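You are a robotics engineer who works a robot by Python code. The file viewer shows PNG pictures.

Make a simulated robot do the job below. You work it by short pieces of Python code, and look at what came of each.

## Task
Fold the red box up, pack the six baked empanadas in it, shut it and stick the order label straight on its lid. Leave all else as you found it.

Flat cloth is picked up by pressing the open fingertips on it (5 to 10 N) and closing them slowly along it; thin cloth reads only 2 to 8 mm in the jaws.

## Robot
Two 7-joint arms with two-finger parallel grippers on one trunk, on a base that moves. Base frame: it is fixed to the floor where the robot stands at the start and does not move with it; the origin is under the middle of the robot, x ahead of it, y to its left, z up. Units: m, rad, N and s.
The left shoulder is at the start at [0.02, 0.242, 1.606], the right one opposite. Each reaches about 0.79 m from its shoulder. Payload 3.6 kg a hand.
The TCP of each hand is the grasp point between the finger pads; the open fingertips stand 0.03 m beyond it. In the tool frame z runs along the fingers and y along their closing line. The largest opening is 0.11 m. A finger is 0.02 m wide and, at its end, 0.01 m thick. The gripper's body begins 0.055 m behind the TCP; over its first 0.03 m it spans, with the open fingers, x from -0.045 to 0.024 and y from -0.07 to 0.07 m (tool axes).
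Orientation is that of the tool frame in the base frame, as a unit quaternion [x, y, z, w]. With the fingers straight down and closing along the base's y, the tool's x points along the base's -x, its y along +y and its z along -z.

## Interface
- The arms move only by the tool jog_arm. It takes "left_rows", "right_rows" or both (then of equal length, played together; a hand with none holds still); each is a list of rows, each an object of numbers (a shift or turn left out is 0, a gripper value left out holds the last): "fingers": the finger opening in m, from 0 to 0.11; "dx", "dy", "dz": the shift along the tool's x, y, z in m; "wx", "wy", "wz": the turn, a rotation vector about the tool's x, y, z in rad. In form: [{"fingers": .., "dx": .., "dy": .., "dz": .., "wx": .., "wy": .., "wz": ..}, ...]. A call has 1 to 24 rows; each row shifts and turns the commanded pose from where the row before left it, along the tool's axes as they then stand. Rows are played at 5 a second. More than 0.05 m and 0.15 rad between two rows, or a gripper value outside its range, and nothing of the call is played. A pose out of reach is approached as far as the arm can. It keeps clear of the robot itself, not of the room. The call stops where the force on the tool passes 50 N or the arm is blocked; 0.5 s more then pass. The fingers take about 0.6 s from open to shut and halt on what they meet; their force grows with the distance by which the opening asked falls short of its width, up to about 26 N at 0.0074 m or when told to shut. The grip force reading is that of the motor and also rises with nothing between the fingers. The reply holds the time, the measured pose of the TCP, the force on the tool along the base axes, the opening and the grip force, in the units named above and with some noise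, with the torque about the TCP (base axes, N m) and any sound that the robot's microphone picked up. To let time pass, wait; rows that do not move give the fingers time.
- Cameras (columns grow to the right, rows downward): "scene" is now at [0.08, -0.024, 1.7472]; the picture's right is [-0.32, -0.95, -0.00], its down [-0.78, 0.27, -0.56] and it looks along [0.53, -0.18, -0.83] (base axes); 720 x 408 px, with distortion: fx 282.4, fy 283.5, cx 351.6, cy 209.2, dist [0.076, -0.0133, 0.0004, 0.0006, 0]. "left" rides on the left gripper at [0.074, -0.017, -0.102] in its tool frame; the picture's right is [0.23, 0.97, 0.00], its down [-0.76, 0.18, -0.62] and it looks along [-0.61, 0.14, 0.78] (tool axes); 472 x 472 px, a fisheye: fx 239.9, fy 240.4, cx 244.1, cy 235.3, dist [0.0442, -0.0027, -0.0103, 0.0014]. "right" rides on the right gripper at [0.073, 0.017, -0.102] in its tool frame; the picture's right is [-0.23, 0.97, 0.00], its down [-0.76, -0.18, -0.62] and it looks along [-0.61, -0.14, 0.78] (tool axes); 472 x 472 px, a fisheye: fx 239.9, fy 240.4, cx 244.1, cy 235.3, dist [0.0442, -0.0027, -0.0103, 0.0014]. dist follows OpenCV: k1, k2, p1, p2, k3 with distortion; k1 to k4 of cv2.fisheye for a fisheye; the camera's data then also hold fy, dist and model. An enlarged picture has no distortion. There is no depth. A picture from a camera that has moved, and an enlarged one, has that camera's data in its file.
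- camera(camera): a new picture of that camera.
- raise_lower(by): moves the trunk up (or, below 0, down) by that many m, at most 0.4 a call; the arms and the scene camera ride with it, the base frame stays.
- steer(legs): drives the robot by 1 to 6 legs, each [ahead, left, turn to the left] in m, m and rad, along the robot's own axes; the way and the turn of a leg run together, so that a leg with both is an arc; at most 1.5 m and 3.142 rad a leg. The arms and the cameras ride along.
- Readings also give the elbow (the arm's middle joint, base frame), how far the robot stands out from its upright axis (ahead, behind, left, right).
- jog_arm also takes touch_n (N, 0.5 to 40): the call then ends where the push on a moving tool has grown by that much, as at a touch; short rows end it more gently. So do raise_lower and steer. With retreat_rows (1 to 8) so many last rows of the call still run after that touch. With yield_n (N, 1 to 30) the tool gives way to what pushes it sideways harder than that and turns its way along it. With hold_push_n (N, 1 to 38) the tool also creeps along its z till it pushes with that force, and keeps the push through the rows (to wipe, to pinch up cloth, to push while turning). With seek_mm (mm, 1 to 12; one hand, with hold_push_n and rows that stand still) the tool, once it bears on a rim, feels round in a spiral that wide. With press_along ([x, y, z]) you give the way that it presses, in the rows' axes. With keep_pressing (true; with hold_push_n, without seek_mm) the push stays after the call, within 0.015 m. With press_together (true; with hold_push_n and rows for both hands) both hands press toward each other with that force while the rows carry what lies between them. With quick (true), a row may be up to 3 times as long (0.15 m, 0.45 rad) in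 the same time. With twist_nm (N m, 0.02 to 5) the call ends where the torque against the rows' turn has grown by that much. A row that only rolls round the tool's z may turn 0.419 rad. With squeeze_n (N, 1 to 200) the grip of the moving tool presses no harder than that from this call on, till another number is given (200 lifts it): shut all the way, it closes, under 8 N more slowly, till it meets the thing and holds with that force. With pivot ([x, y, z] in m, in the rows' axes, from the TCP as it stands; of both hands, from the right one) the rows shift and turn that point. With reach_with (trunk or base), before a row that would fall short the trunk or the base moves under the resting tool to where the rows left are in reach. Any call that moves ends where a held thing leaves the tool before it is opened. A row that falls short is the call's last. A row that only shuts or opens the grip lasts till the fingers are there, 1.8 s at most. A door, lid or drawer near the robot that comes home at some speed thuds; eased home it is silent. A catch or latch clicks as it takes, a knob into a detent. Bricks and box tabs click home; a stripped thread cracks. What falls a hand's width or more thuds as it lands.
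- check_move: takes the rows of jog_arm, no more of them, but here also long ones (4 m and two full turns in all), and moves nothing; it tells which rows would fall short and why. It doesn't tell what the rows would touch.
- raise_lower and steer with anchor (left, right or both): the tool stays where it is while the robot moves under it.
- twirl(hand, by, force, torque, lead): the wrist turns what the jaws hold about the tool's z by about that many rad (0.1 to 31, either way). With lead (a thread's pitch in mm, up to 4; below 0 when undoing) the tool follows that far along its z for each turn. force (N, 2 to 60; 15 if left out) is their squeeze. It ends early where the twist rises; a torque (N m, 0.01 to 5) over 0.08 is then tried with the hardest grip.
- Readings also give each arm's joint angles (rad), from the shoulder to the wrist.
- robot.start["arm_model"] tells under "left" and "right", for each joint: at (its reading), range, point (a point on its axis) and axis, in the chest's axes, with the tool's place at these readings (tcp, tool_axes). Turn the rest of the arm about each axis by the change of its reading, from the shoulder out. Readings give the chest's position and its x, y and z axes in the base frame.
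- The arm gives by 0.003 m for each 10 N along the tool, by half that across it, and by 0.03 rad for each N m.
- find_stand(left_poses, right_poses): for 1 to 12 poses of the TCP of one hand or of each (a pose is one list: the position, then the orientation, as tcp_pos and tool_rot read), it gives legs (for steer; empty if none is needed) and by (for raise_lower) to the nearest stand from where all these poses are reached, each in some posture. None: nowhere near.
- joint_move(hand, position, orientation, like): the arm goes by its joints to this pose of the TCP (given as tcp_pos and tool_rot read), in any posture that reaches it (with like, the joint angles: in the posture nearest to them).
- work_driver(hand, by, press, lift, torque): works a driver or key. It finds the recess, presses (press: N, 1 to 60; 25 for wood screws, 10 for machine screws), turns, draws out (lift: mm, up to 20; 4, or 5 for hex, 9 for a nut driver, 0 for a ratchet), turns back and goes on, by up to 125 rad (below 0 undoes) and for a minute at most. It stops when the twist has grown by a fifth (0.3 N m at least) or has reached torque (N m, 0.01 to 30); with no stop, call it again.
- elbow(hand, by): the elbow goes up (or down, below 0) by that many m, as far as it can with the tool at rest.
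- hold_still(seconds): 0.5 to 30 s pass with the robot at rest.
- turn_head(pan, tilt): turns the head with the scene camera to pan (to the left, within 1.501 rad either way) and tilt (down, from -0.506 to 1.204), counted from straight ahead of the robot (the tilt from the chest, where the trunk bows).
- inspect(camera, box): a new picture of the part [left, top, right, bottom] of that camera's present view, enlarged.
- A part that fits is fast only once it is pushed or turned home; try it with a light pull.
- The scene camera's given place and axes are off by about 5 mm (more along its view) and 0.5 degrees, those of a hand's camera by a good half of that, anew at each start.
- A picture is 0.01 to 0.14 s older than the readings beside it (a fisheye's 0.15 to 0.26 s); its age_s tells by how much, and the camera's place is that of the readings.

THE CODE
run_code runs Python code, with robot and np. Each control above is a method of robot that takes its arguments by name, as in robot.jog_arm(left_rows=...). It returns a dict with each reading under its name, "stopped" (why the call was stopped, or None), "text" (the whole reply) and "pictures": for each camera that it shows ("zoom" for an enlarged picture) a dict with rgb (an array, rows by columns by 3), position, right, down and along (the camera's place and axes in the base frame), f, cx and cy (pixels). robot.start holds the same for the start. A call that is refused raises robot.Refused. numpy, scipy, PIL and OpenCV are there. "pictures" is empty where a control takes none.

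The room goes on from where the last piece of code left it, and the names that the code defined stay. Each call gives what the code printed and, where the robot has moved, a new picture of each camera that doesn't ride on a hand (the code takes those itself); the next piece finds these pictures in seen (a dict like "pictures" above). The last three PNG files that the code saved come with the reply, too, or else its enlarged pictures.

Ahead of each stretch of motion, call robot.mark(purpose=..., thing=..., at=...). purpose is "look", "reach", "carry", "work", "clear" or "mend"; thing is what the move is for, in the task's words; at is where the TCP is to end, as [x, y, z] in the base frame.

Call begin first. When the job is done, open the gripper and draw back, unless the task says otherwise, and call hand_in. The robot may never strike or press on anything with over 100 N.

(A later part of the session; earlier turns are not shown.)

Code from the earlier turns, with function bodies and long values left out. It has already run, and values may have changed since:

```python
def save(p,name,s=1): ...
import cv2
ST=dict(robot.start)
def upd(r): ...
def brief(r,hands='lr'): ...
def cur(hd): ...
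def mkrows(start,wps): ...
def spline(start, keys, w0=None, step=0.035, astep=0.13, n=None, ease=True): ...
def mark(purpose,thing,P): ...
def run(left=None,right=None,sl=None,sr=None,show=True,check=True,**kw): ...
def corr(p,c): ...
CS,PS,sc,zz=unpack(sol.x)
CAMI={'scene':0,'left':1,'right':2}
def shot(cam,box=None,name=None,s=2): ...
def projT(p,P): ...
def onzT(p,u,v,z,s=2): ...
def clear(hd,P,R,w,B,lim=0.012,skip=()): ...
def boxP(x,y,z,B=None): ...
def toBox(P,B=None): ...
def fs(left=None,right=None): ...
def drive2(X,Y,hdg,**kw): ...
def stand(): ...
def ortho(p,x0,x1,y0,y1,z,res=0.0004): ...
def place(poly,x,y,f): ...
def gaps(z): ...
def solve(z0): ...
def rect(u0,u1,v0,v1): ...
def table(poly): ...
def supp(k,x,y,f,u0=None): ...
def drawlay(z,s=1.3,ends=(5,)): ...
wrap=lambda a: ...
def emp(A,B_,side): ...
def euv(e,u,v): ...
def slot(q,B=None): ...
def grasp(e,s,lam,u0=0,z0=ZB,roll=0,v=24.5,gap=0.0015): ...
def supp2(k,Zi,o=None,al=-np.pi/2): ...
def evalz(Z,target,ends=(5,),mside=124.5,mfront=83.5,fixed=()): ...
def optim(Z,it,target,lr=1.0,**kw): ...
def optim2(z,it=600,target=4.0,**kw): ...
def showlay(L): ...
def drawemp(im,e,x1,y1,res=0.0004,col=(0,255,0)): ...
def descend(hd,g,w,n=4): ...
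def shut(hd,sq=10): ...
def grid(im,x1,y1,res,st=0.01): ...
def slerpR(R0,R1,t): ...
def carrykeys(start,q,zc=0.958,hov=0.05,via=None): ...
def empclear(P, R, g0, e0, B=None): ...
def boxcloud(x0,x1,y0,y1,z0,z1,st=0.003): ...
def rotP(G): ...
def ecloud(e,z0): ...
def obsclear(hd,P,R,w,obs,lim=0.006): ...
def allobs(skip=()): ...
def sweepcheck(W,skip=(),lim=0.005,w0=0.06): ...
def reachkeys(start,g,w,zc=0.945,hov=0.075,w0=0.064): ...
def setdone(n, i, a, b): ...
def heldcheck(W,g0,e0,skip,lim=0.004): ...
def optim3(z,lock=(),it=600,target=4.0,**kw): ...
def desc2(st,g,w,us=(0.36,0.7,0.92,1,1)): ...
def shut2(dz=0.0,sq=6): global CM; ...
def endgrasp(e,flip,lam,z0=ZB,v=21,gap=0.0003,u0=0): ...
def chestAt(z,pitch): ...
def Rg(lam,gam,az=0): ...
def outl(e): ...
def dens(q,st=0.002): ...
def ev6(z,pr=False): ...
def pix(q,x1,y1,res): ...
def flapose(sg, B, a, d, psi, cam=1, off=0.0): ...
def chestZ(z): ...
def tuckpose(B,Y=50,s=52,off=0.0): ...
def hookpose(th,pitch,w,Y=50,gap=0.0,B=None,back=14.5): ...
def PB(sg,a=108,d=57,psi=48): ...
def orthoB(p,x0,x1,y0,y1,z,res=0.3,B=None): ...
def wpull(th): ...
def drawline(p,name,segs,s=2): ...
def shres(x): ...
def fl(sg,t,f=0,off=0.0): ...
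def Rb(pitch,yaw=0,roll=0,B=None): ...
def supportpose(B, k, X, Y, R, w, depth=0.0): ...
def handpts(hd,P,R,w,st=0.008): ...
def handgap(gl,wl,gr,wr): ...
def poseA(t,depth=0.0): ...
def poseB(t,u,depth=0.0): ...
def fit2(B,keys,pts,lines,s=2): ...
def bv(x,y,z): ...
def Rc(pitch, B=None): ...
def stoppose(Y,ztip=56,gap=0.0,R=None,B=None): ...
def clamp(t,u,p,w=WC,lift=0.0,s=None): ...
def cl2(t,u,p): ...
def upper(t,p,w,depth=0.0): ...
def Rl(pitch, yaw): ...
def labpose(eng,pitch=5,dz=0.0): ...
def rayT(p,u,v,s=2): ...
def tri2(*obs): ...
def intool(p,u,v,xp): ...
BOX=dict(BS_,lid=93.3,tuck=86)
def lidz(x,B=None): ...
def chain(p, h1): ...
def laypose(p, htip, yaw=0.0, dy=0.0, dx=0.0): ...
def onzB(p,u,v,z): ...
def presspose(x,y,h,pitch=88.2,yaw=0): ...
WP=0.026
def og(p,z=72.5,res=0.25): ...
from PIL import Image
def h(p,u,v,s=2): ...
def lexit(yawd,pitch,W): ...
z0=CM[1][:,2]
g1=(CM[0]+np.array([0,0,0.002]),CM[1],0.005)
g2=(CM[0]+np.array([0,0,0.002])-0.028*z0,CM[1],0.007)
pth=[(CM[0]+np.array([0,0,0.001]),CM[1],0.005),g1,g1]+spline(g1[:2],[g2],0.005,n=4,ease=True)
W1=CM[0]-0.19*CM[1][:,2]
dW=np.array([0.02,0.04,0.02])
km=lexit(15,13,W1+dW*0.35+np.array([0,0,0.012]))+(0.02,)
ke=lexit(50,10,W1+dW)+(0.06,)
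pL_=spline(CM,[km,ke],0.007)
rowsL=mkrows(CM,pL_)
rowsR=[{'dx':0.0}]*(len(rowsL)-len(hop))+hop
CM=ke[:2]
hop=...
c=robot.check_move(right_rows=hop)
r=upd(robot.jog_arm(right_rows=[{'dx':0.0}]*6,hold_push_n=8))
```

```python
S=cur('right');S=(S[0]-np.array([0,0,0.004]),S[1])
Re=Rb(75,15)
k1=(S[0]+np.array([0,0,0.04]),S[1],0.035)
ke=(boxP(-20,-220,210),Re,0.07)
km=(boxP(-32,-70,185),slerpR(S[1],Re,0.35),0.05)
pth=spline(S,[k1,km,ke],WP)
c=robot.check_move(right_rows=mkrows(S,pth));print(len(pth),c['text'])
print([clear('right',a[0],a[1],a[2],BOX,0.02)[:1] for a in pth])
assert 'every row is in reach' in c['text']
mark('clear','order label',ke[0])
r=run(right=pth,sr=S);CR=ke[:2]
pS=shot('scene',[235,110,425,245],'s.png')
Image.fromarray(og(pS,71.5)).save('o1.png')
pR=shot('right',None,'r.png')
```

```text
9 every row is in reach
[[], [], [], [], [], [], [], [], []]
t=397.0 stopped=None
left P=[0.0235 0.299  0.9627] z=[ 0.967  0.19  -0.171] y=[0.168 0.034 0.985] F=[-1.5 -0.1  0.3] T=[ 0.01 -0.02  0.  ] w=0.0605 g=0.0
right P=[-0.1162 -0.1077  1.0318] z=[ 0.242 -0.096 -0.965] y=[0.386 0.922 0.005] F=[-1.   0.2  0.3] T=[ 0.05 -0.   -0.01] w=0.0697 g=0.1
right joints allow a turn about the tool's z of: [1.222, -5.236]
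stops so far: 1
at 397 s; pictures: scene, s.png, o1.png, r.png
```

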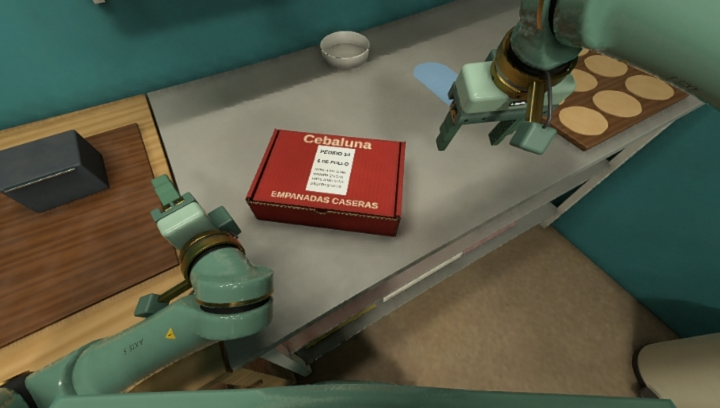

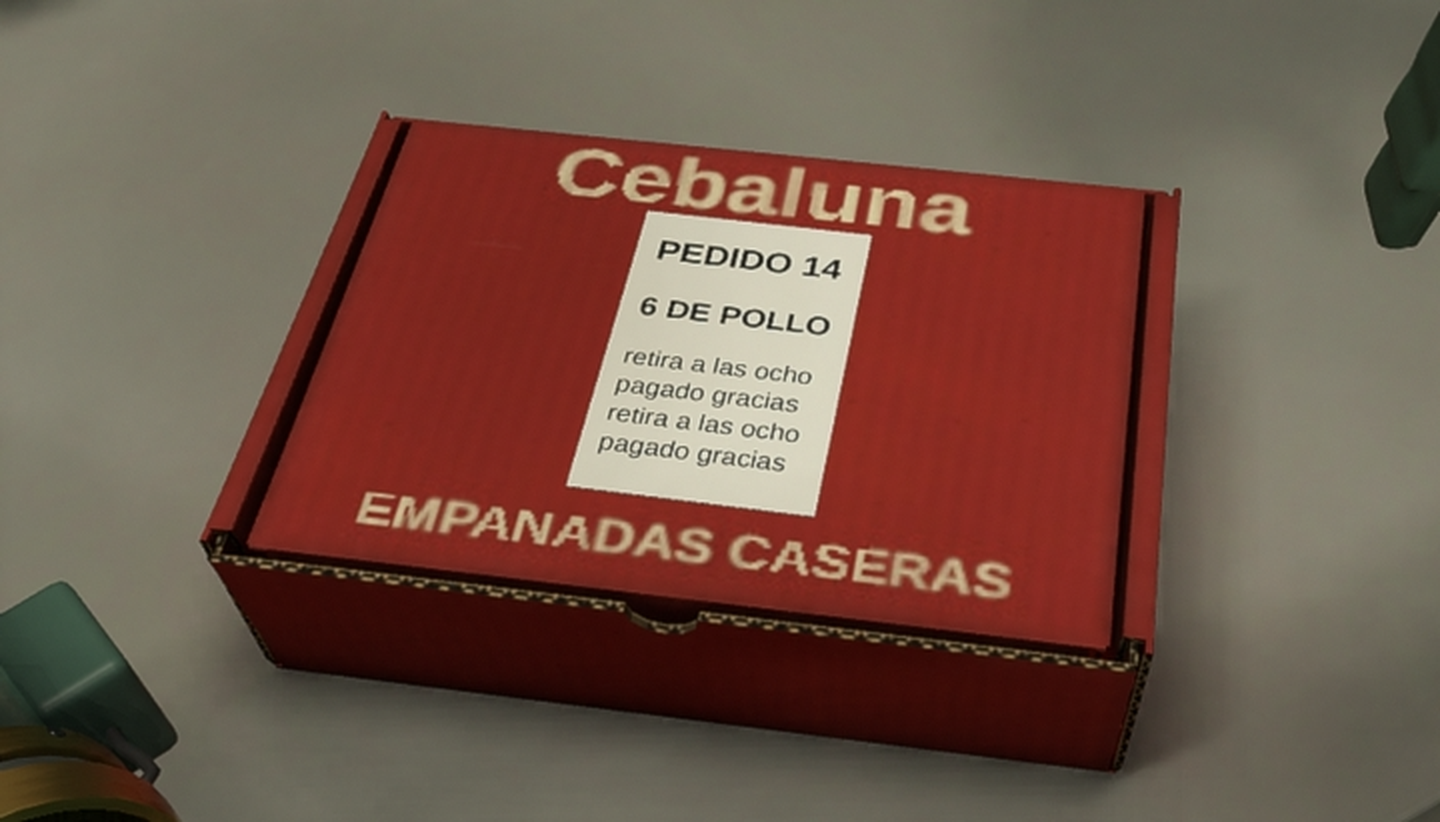

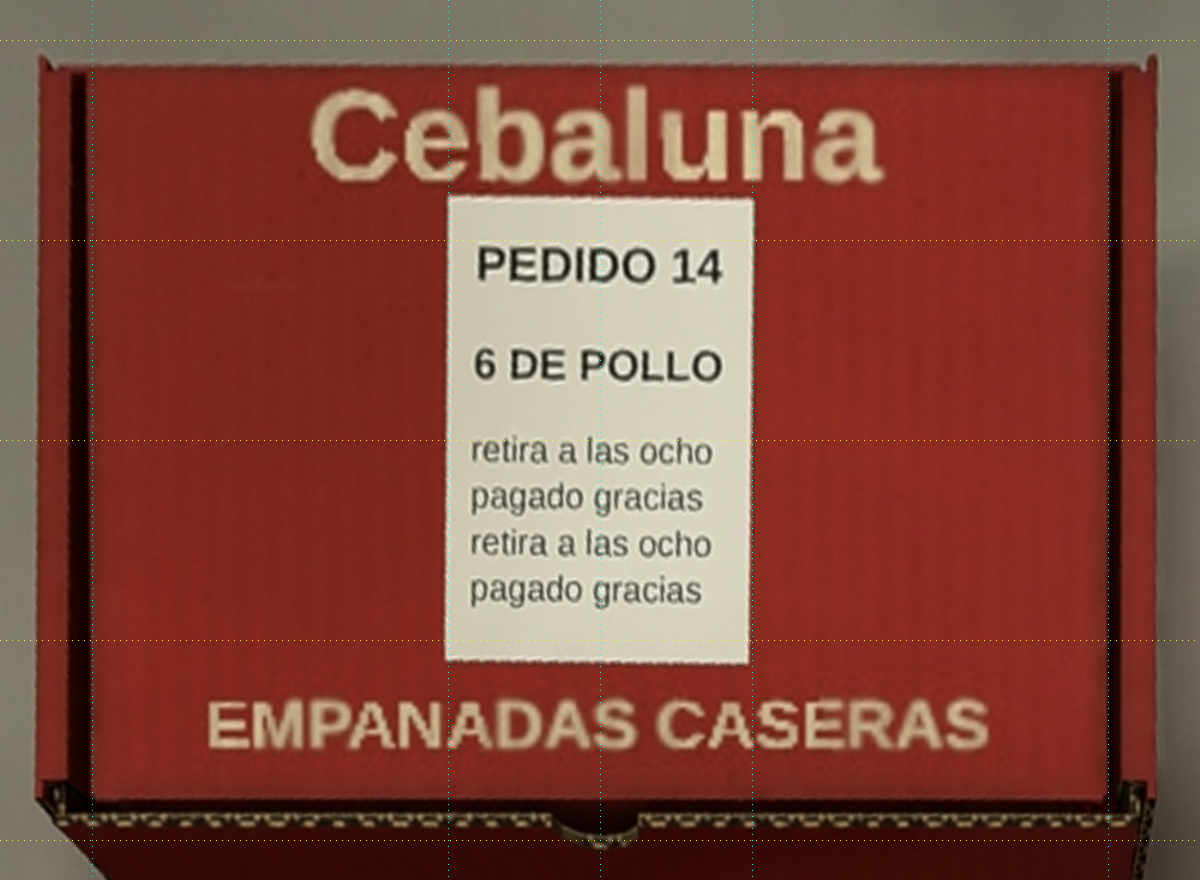

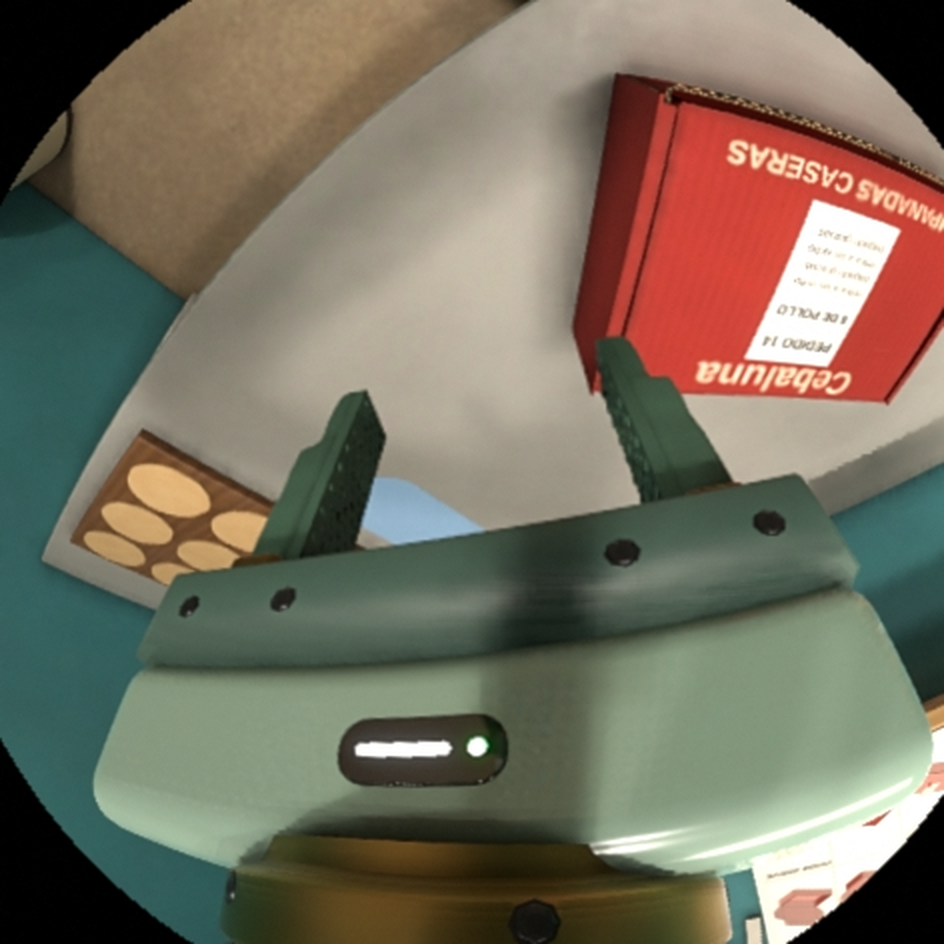

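```python
p0=corr(robot.start['pictures']['scene'],CS[CAMI['scene']]);p1=shot('scene')
def orthoT(p,z=0.825,res=0.0012):
    xs=np.arange(0.5,-0.3,-res);ys=np.arange(0.95,-0.85,-res);XX,YY=np.meshgrid(xs,ys,indexing='ij')
    P=np.c_[XX.ravel(),YY.ravel(),np.full(XX.size,z)]
    uv=projT(p,P).reshape(len(xs),len(ys),2).astype(np.float32)
    return cv2.remap(p['rgb'],uv[...,0],uv[...,1],cv2.INTER_CUBIC)
a,b=orthoT(p0),orthoT(p1)
for im in (a,b):
    im[::83,::5]=(255,255,0);im[::5,::83]=(255,255,0)
Image.fromarray(np.vstack([a,b])).save('cmp.png')
save(p0,'p0.png',2)
pz=shot('scene',[285,135,375,205],'z.png')
```

```text
at 397 s; pictures: cmp.png, p0.png, z.png
```

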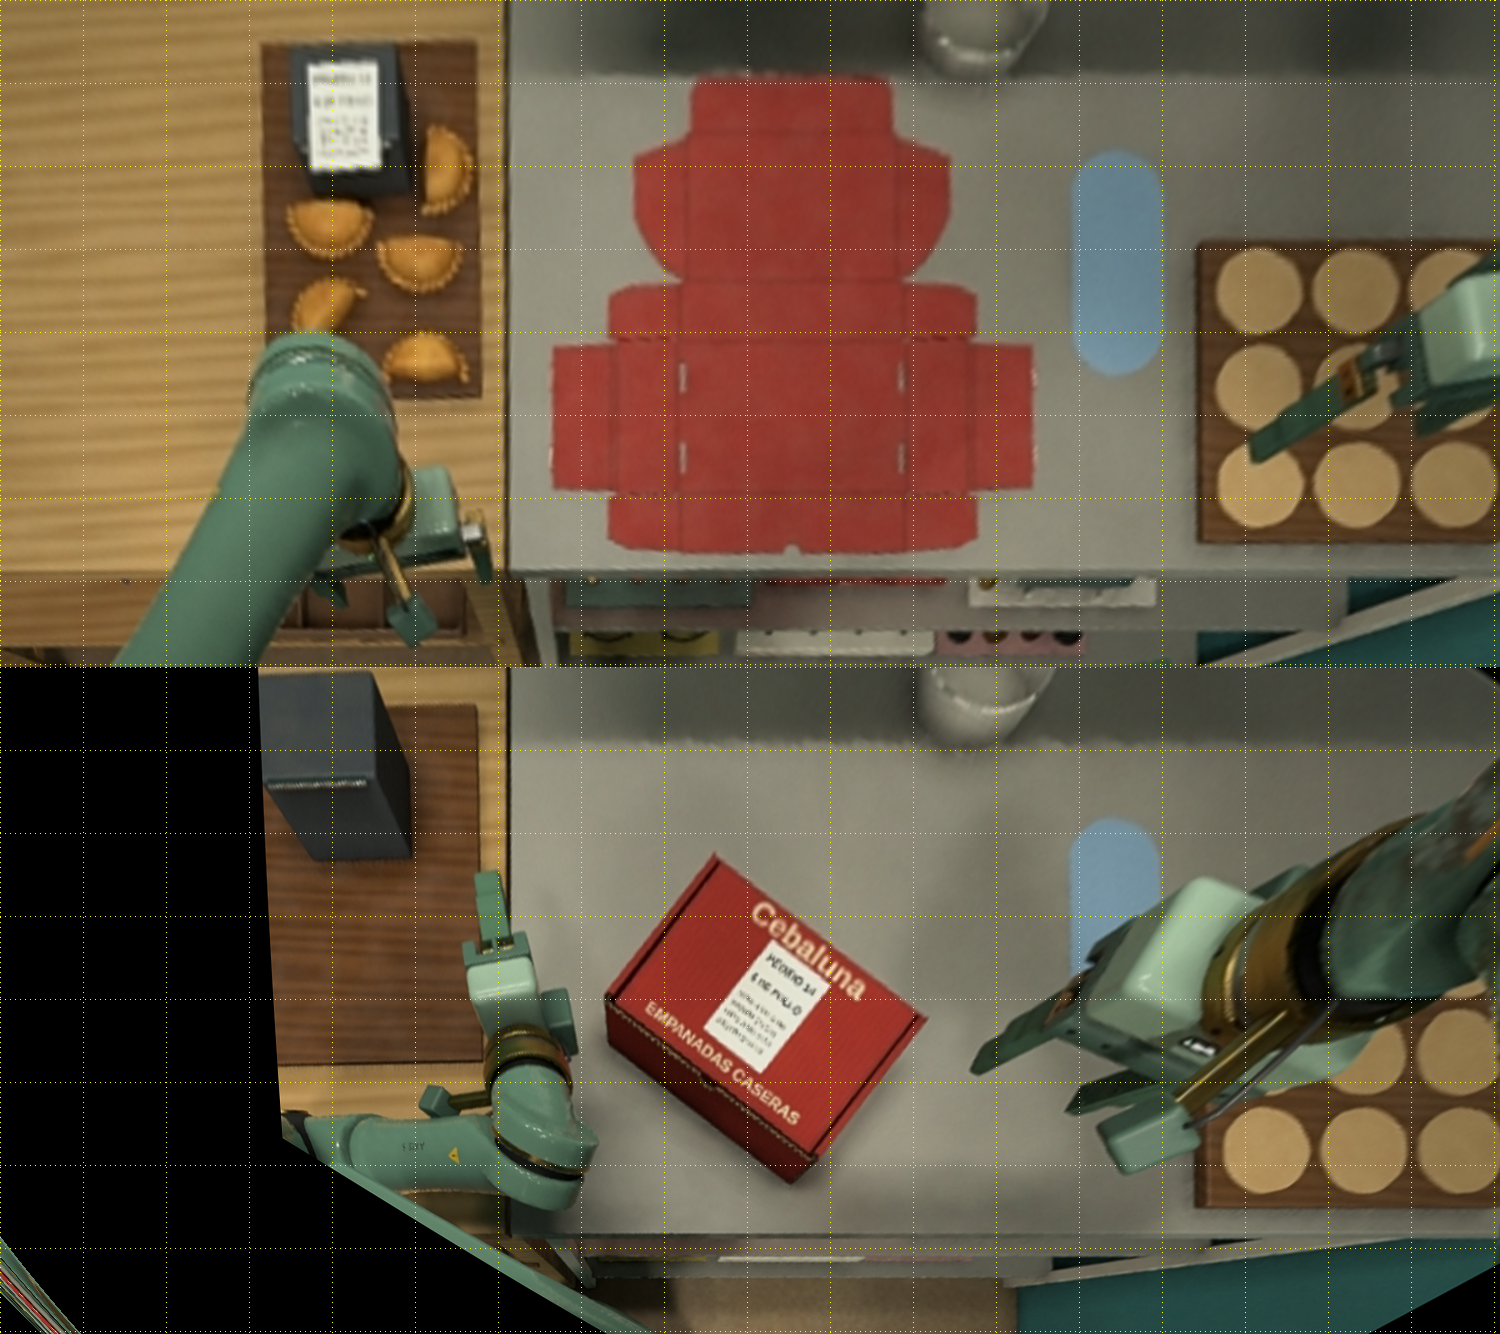

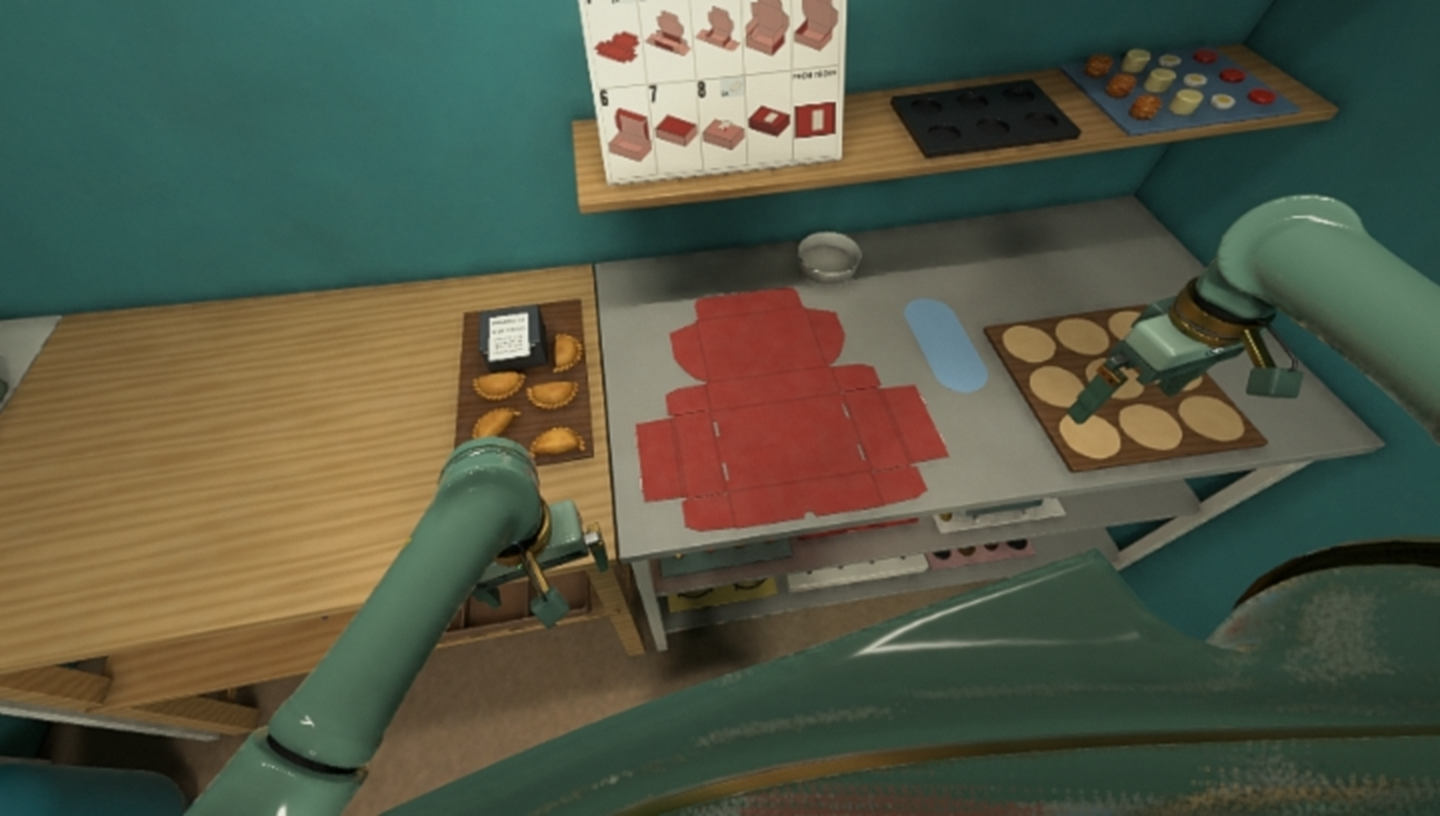

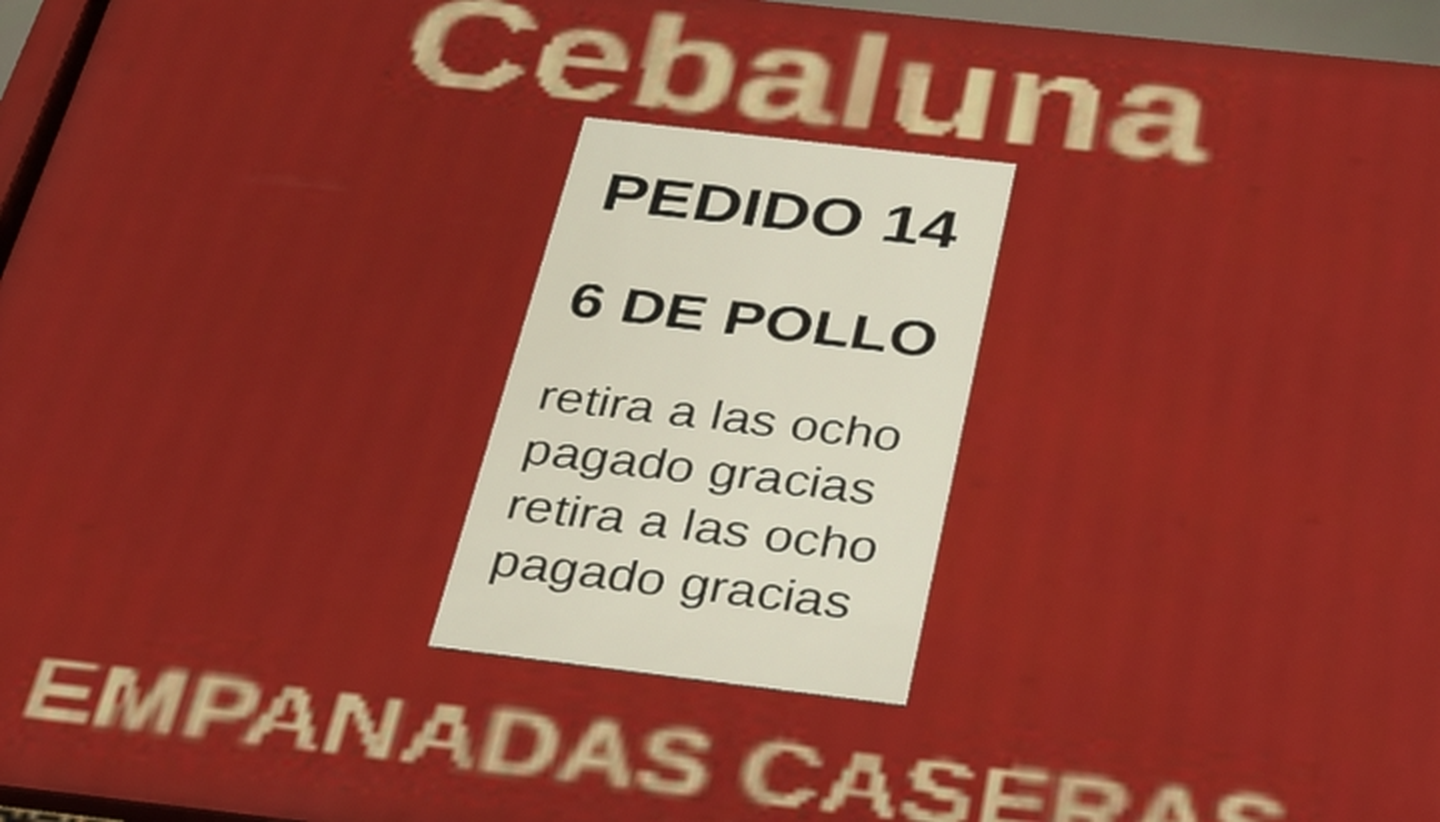

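```python
pL=shot('left')
im=Image.fromarray(pL['rgb']).resize((944,944),Image.BICUBIC)
from PIL import ImageDraw
d=ImageDraw.Draw(im)
for (u,v) in [(608,184),(842,160),(581,206)]:
    P=onzT(p0,u,v,1.159);uv=projT(pL,np.array([P]))[0]*2+0.5;print(P,uv)
    d.ellipse([uv[0]-5,uv[1]-5,uv[0]+5,uv[1]+5],outline=(255,255,0),width=2)
im.save('l.png')
pS=shot('scene',[235,110,425,245],'s.png')
print(toBox(cur('left')[0]),toBox(cur('right')[0]),ST['left_width'],ST['right_width'],clear('left',*cur('left'),0.06,BOX,0.2)[:1],clear('right',*cur('right'),0.07,BOX,0.2)[:1])
```

```text
[0.3643 0.2713 1.159 ] [710.6934 399.6967]
[ 0.3613 -0.149   1.159 ] [570.9779 676.2539]
[0.3108 0.3206 1.159 ] [749.427  367.6317]
[-158.7  186.   141. ] [ -20.3 -221.2  210.1] 0.0605 0.0697 [(71.9, 'finm', 'front')] [(111.3, 'tipp', 'sR')]
at 397 s; pictures: l.png, s.png
```

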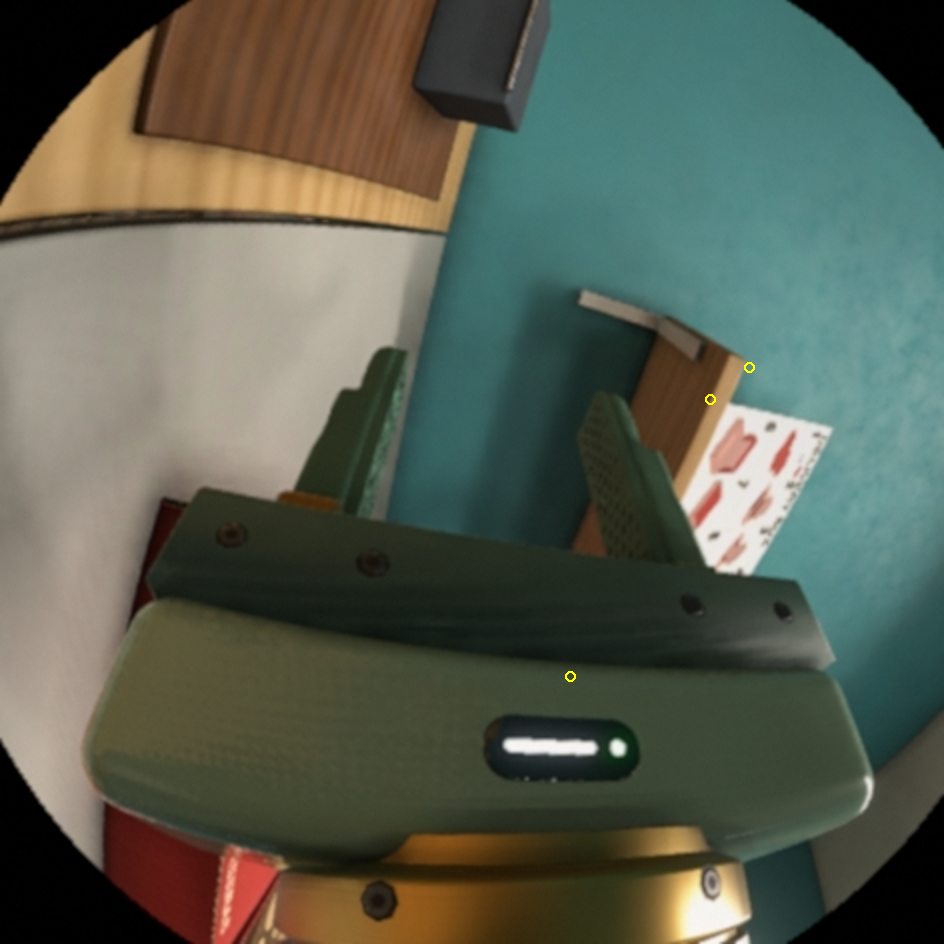

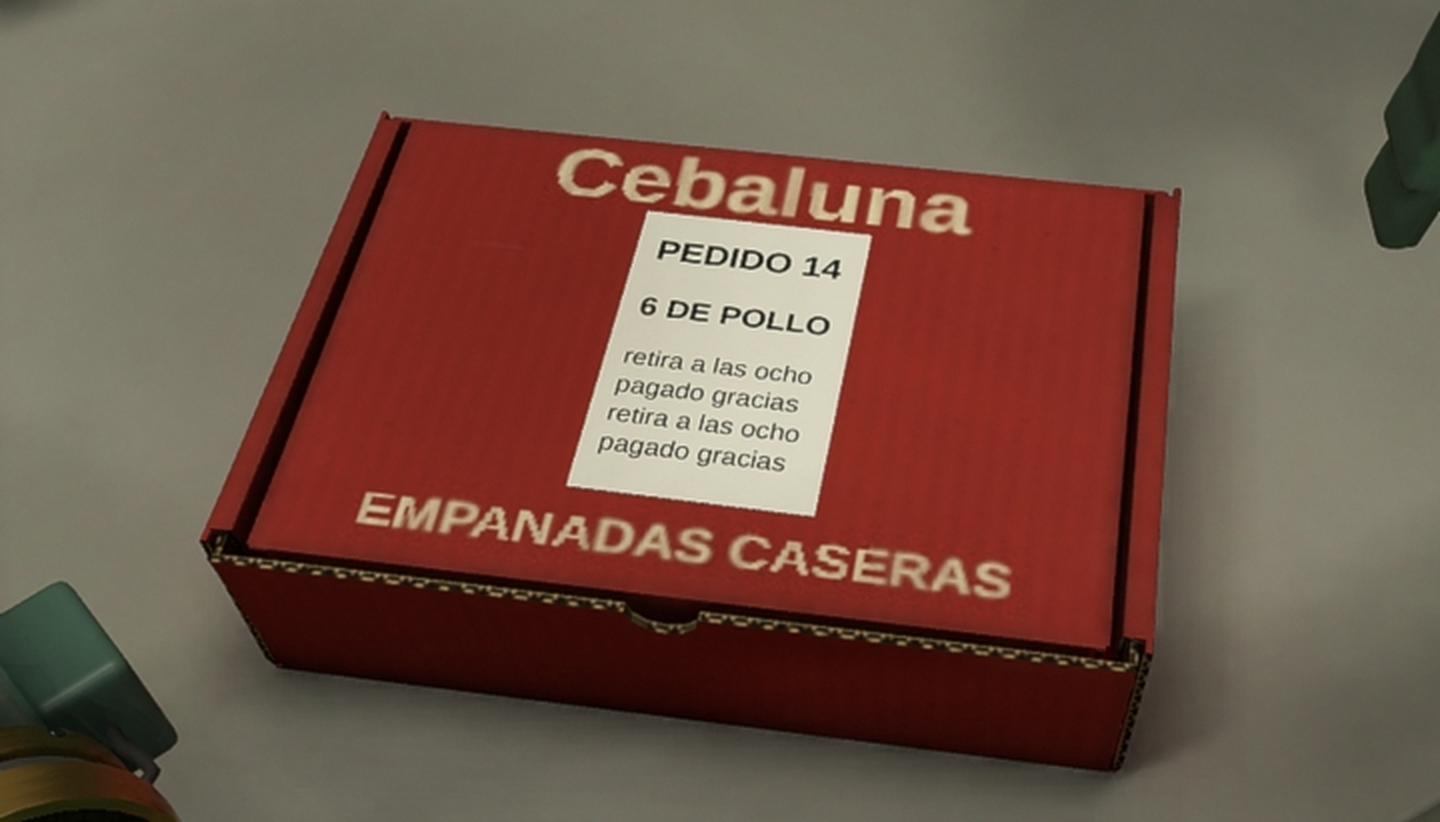

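Request:
hand_in()

```text
Handed in.
```

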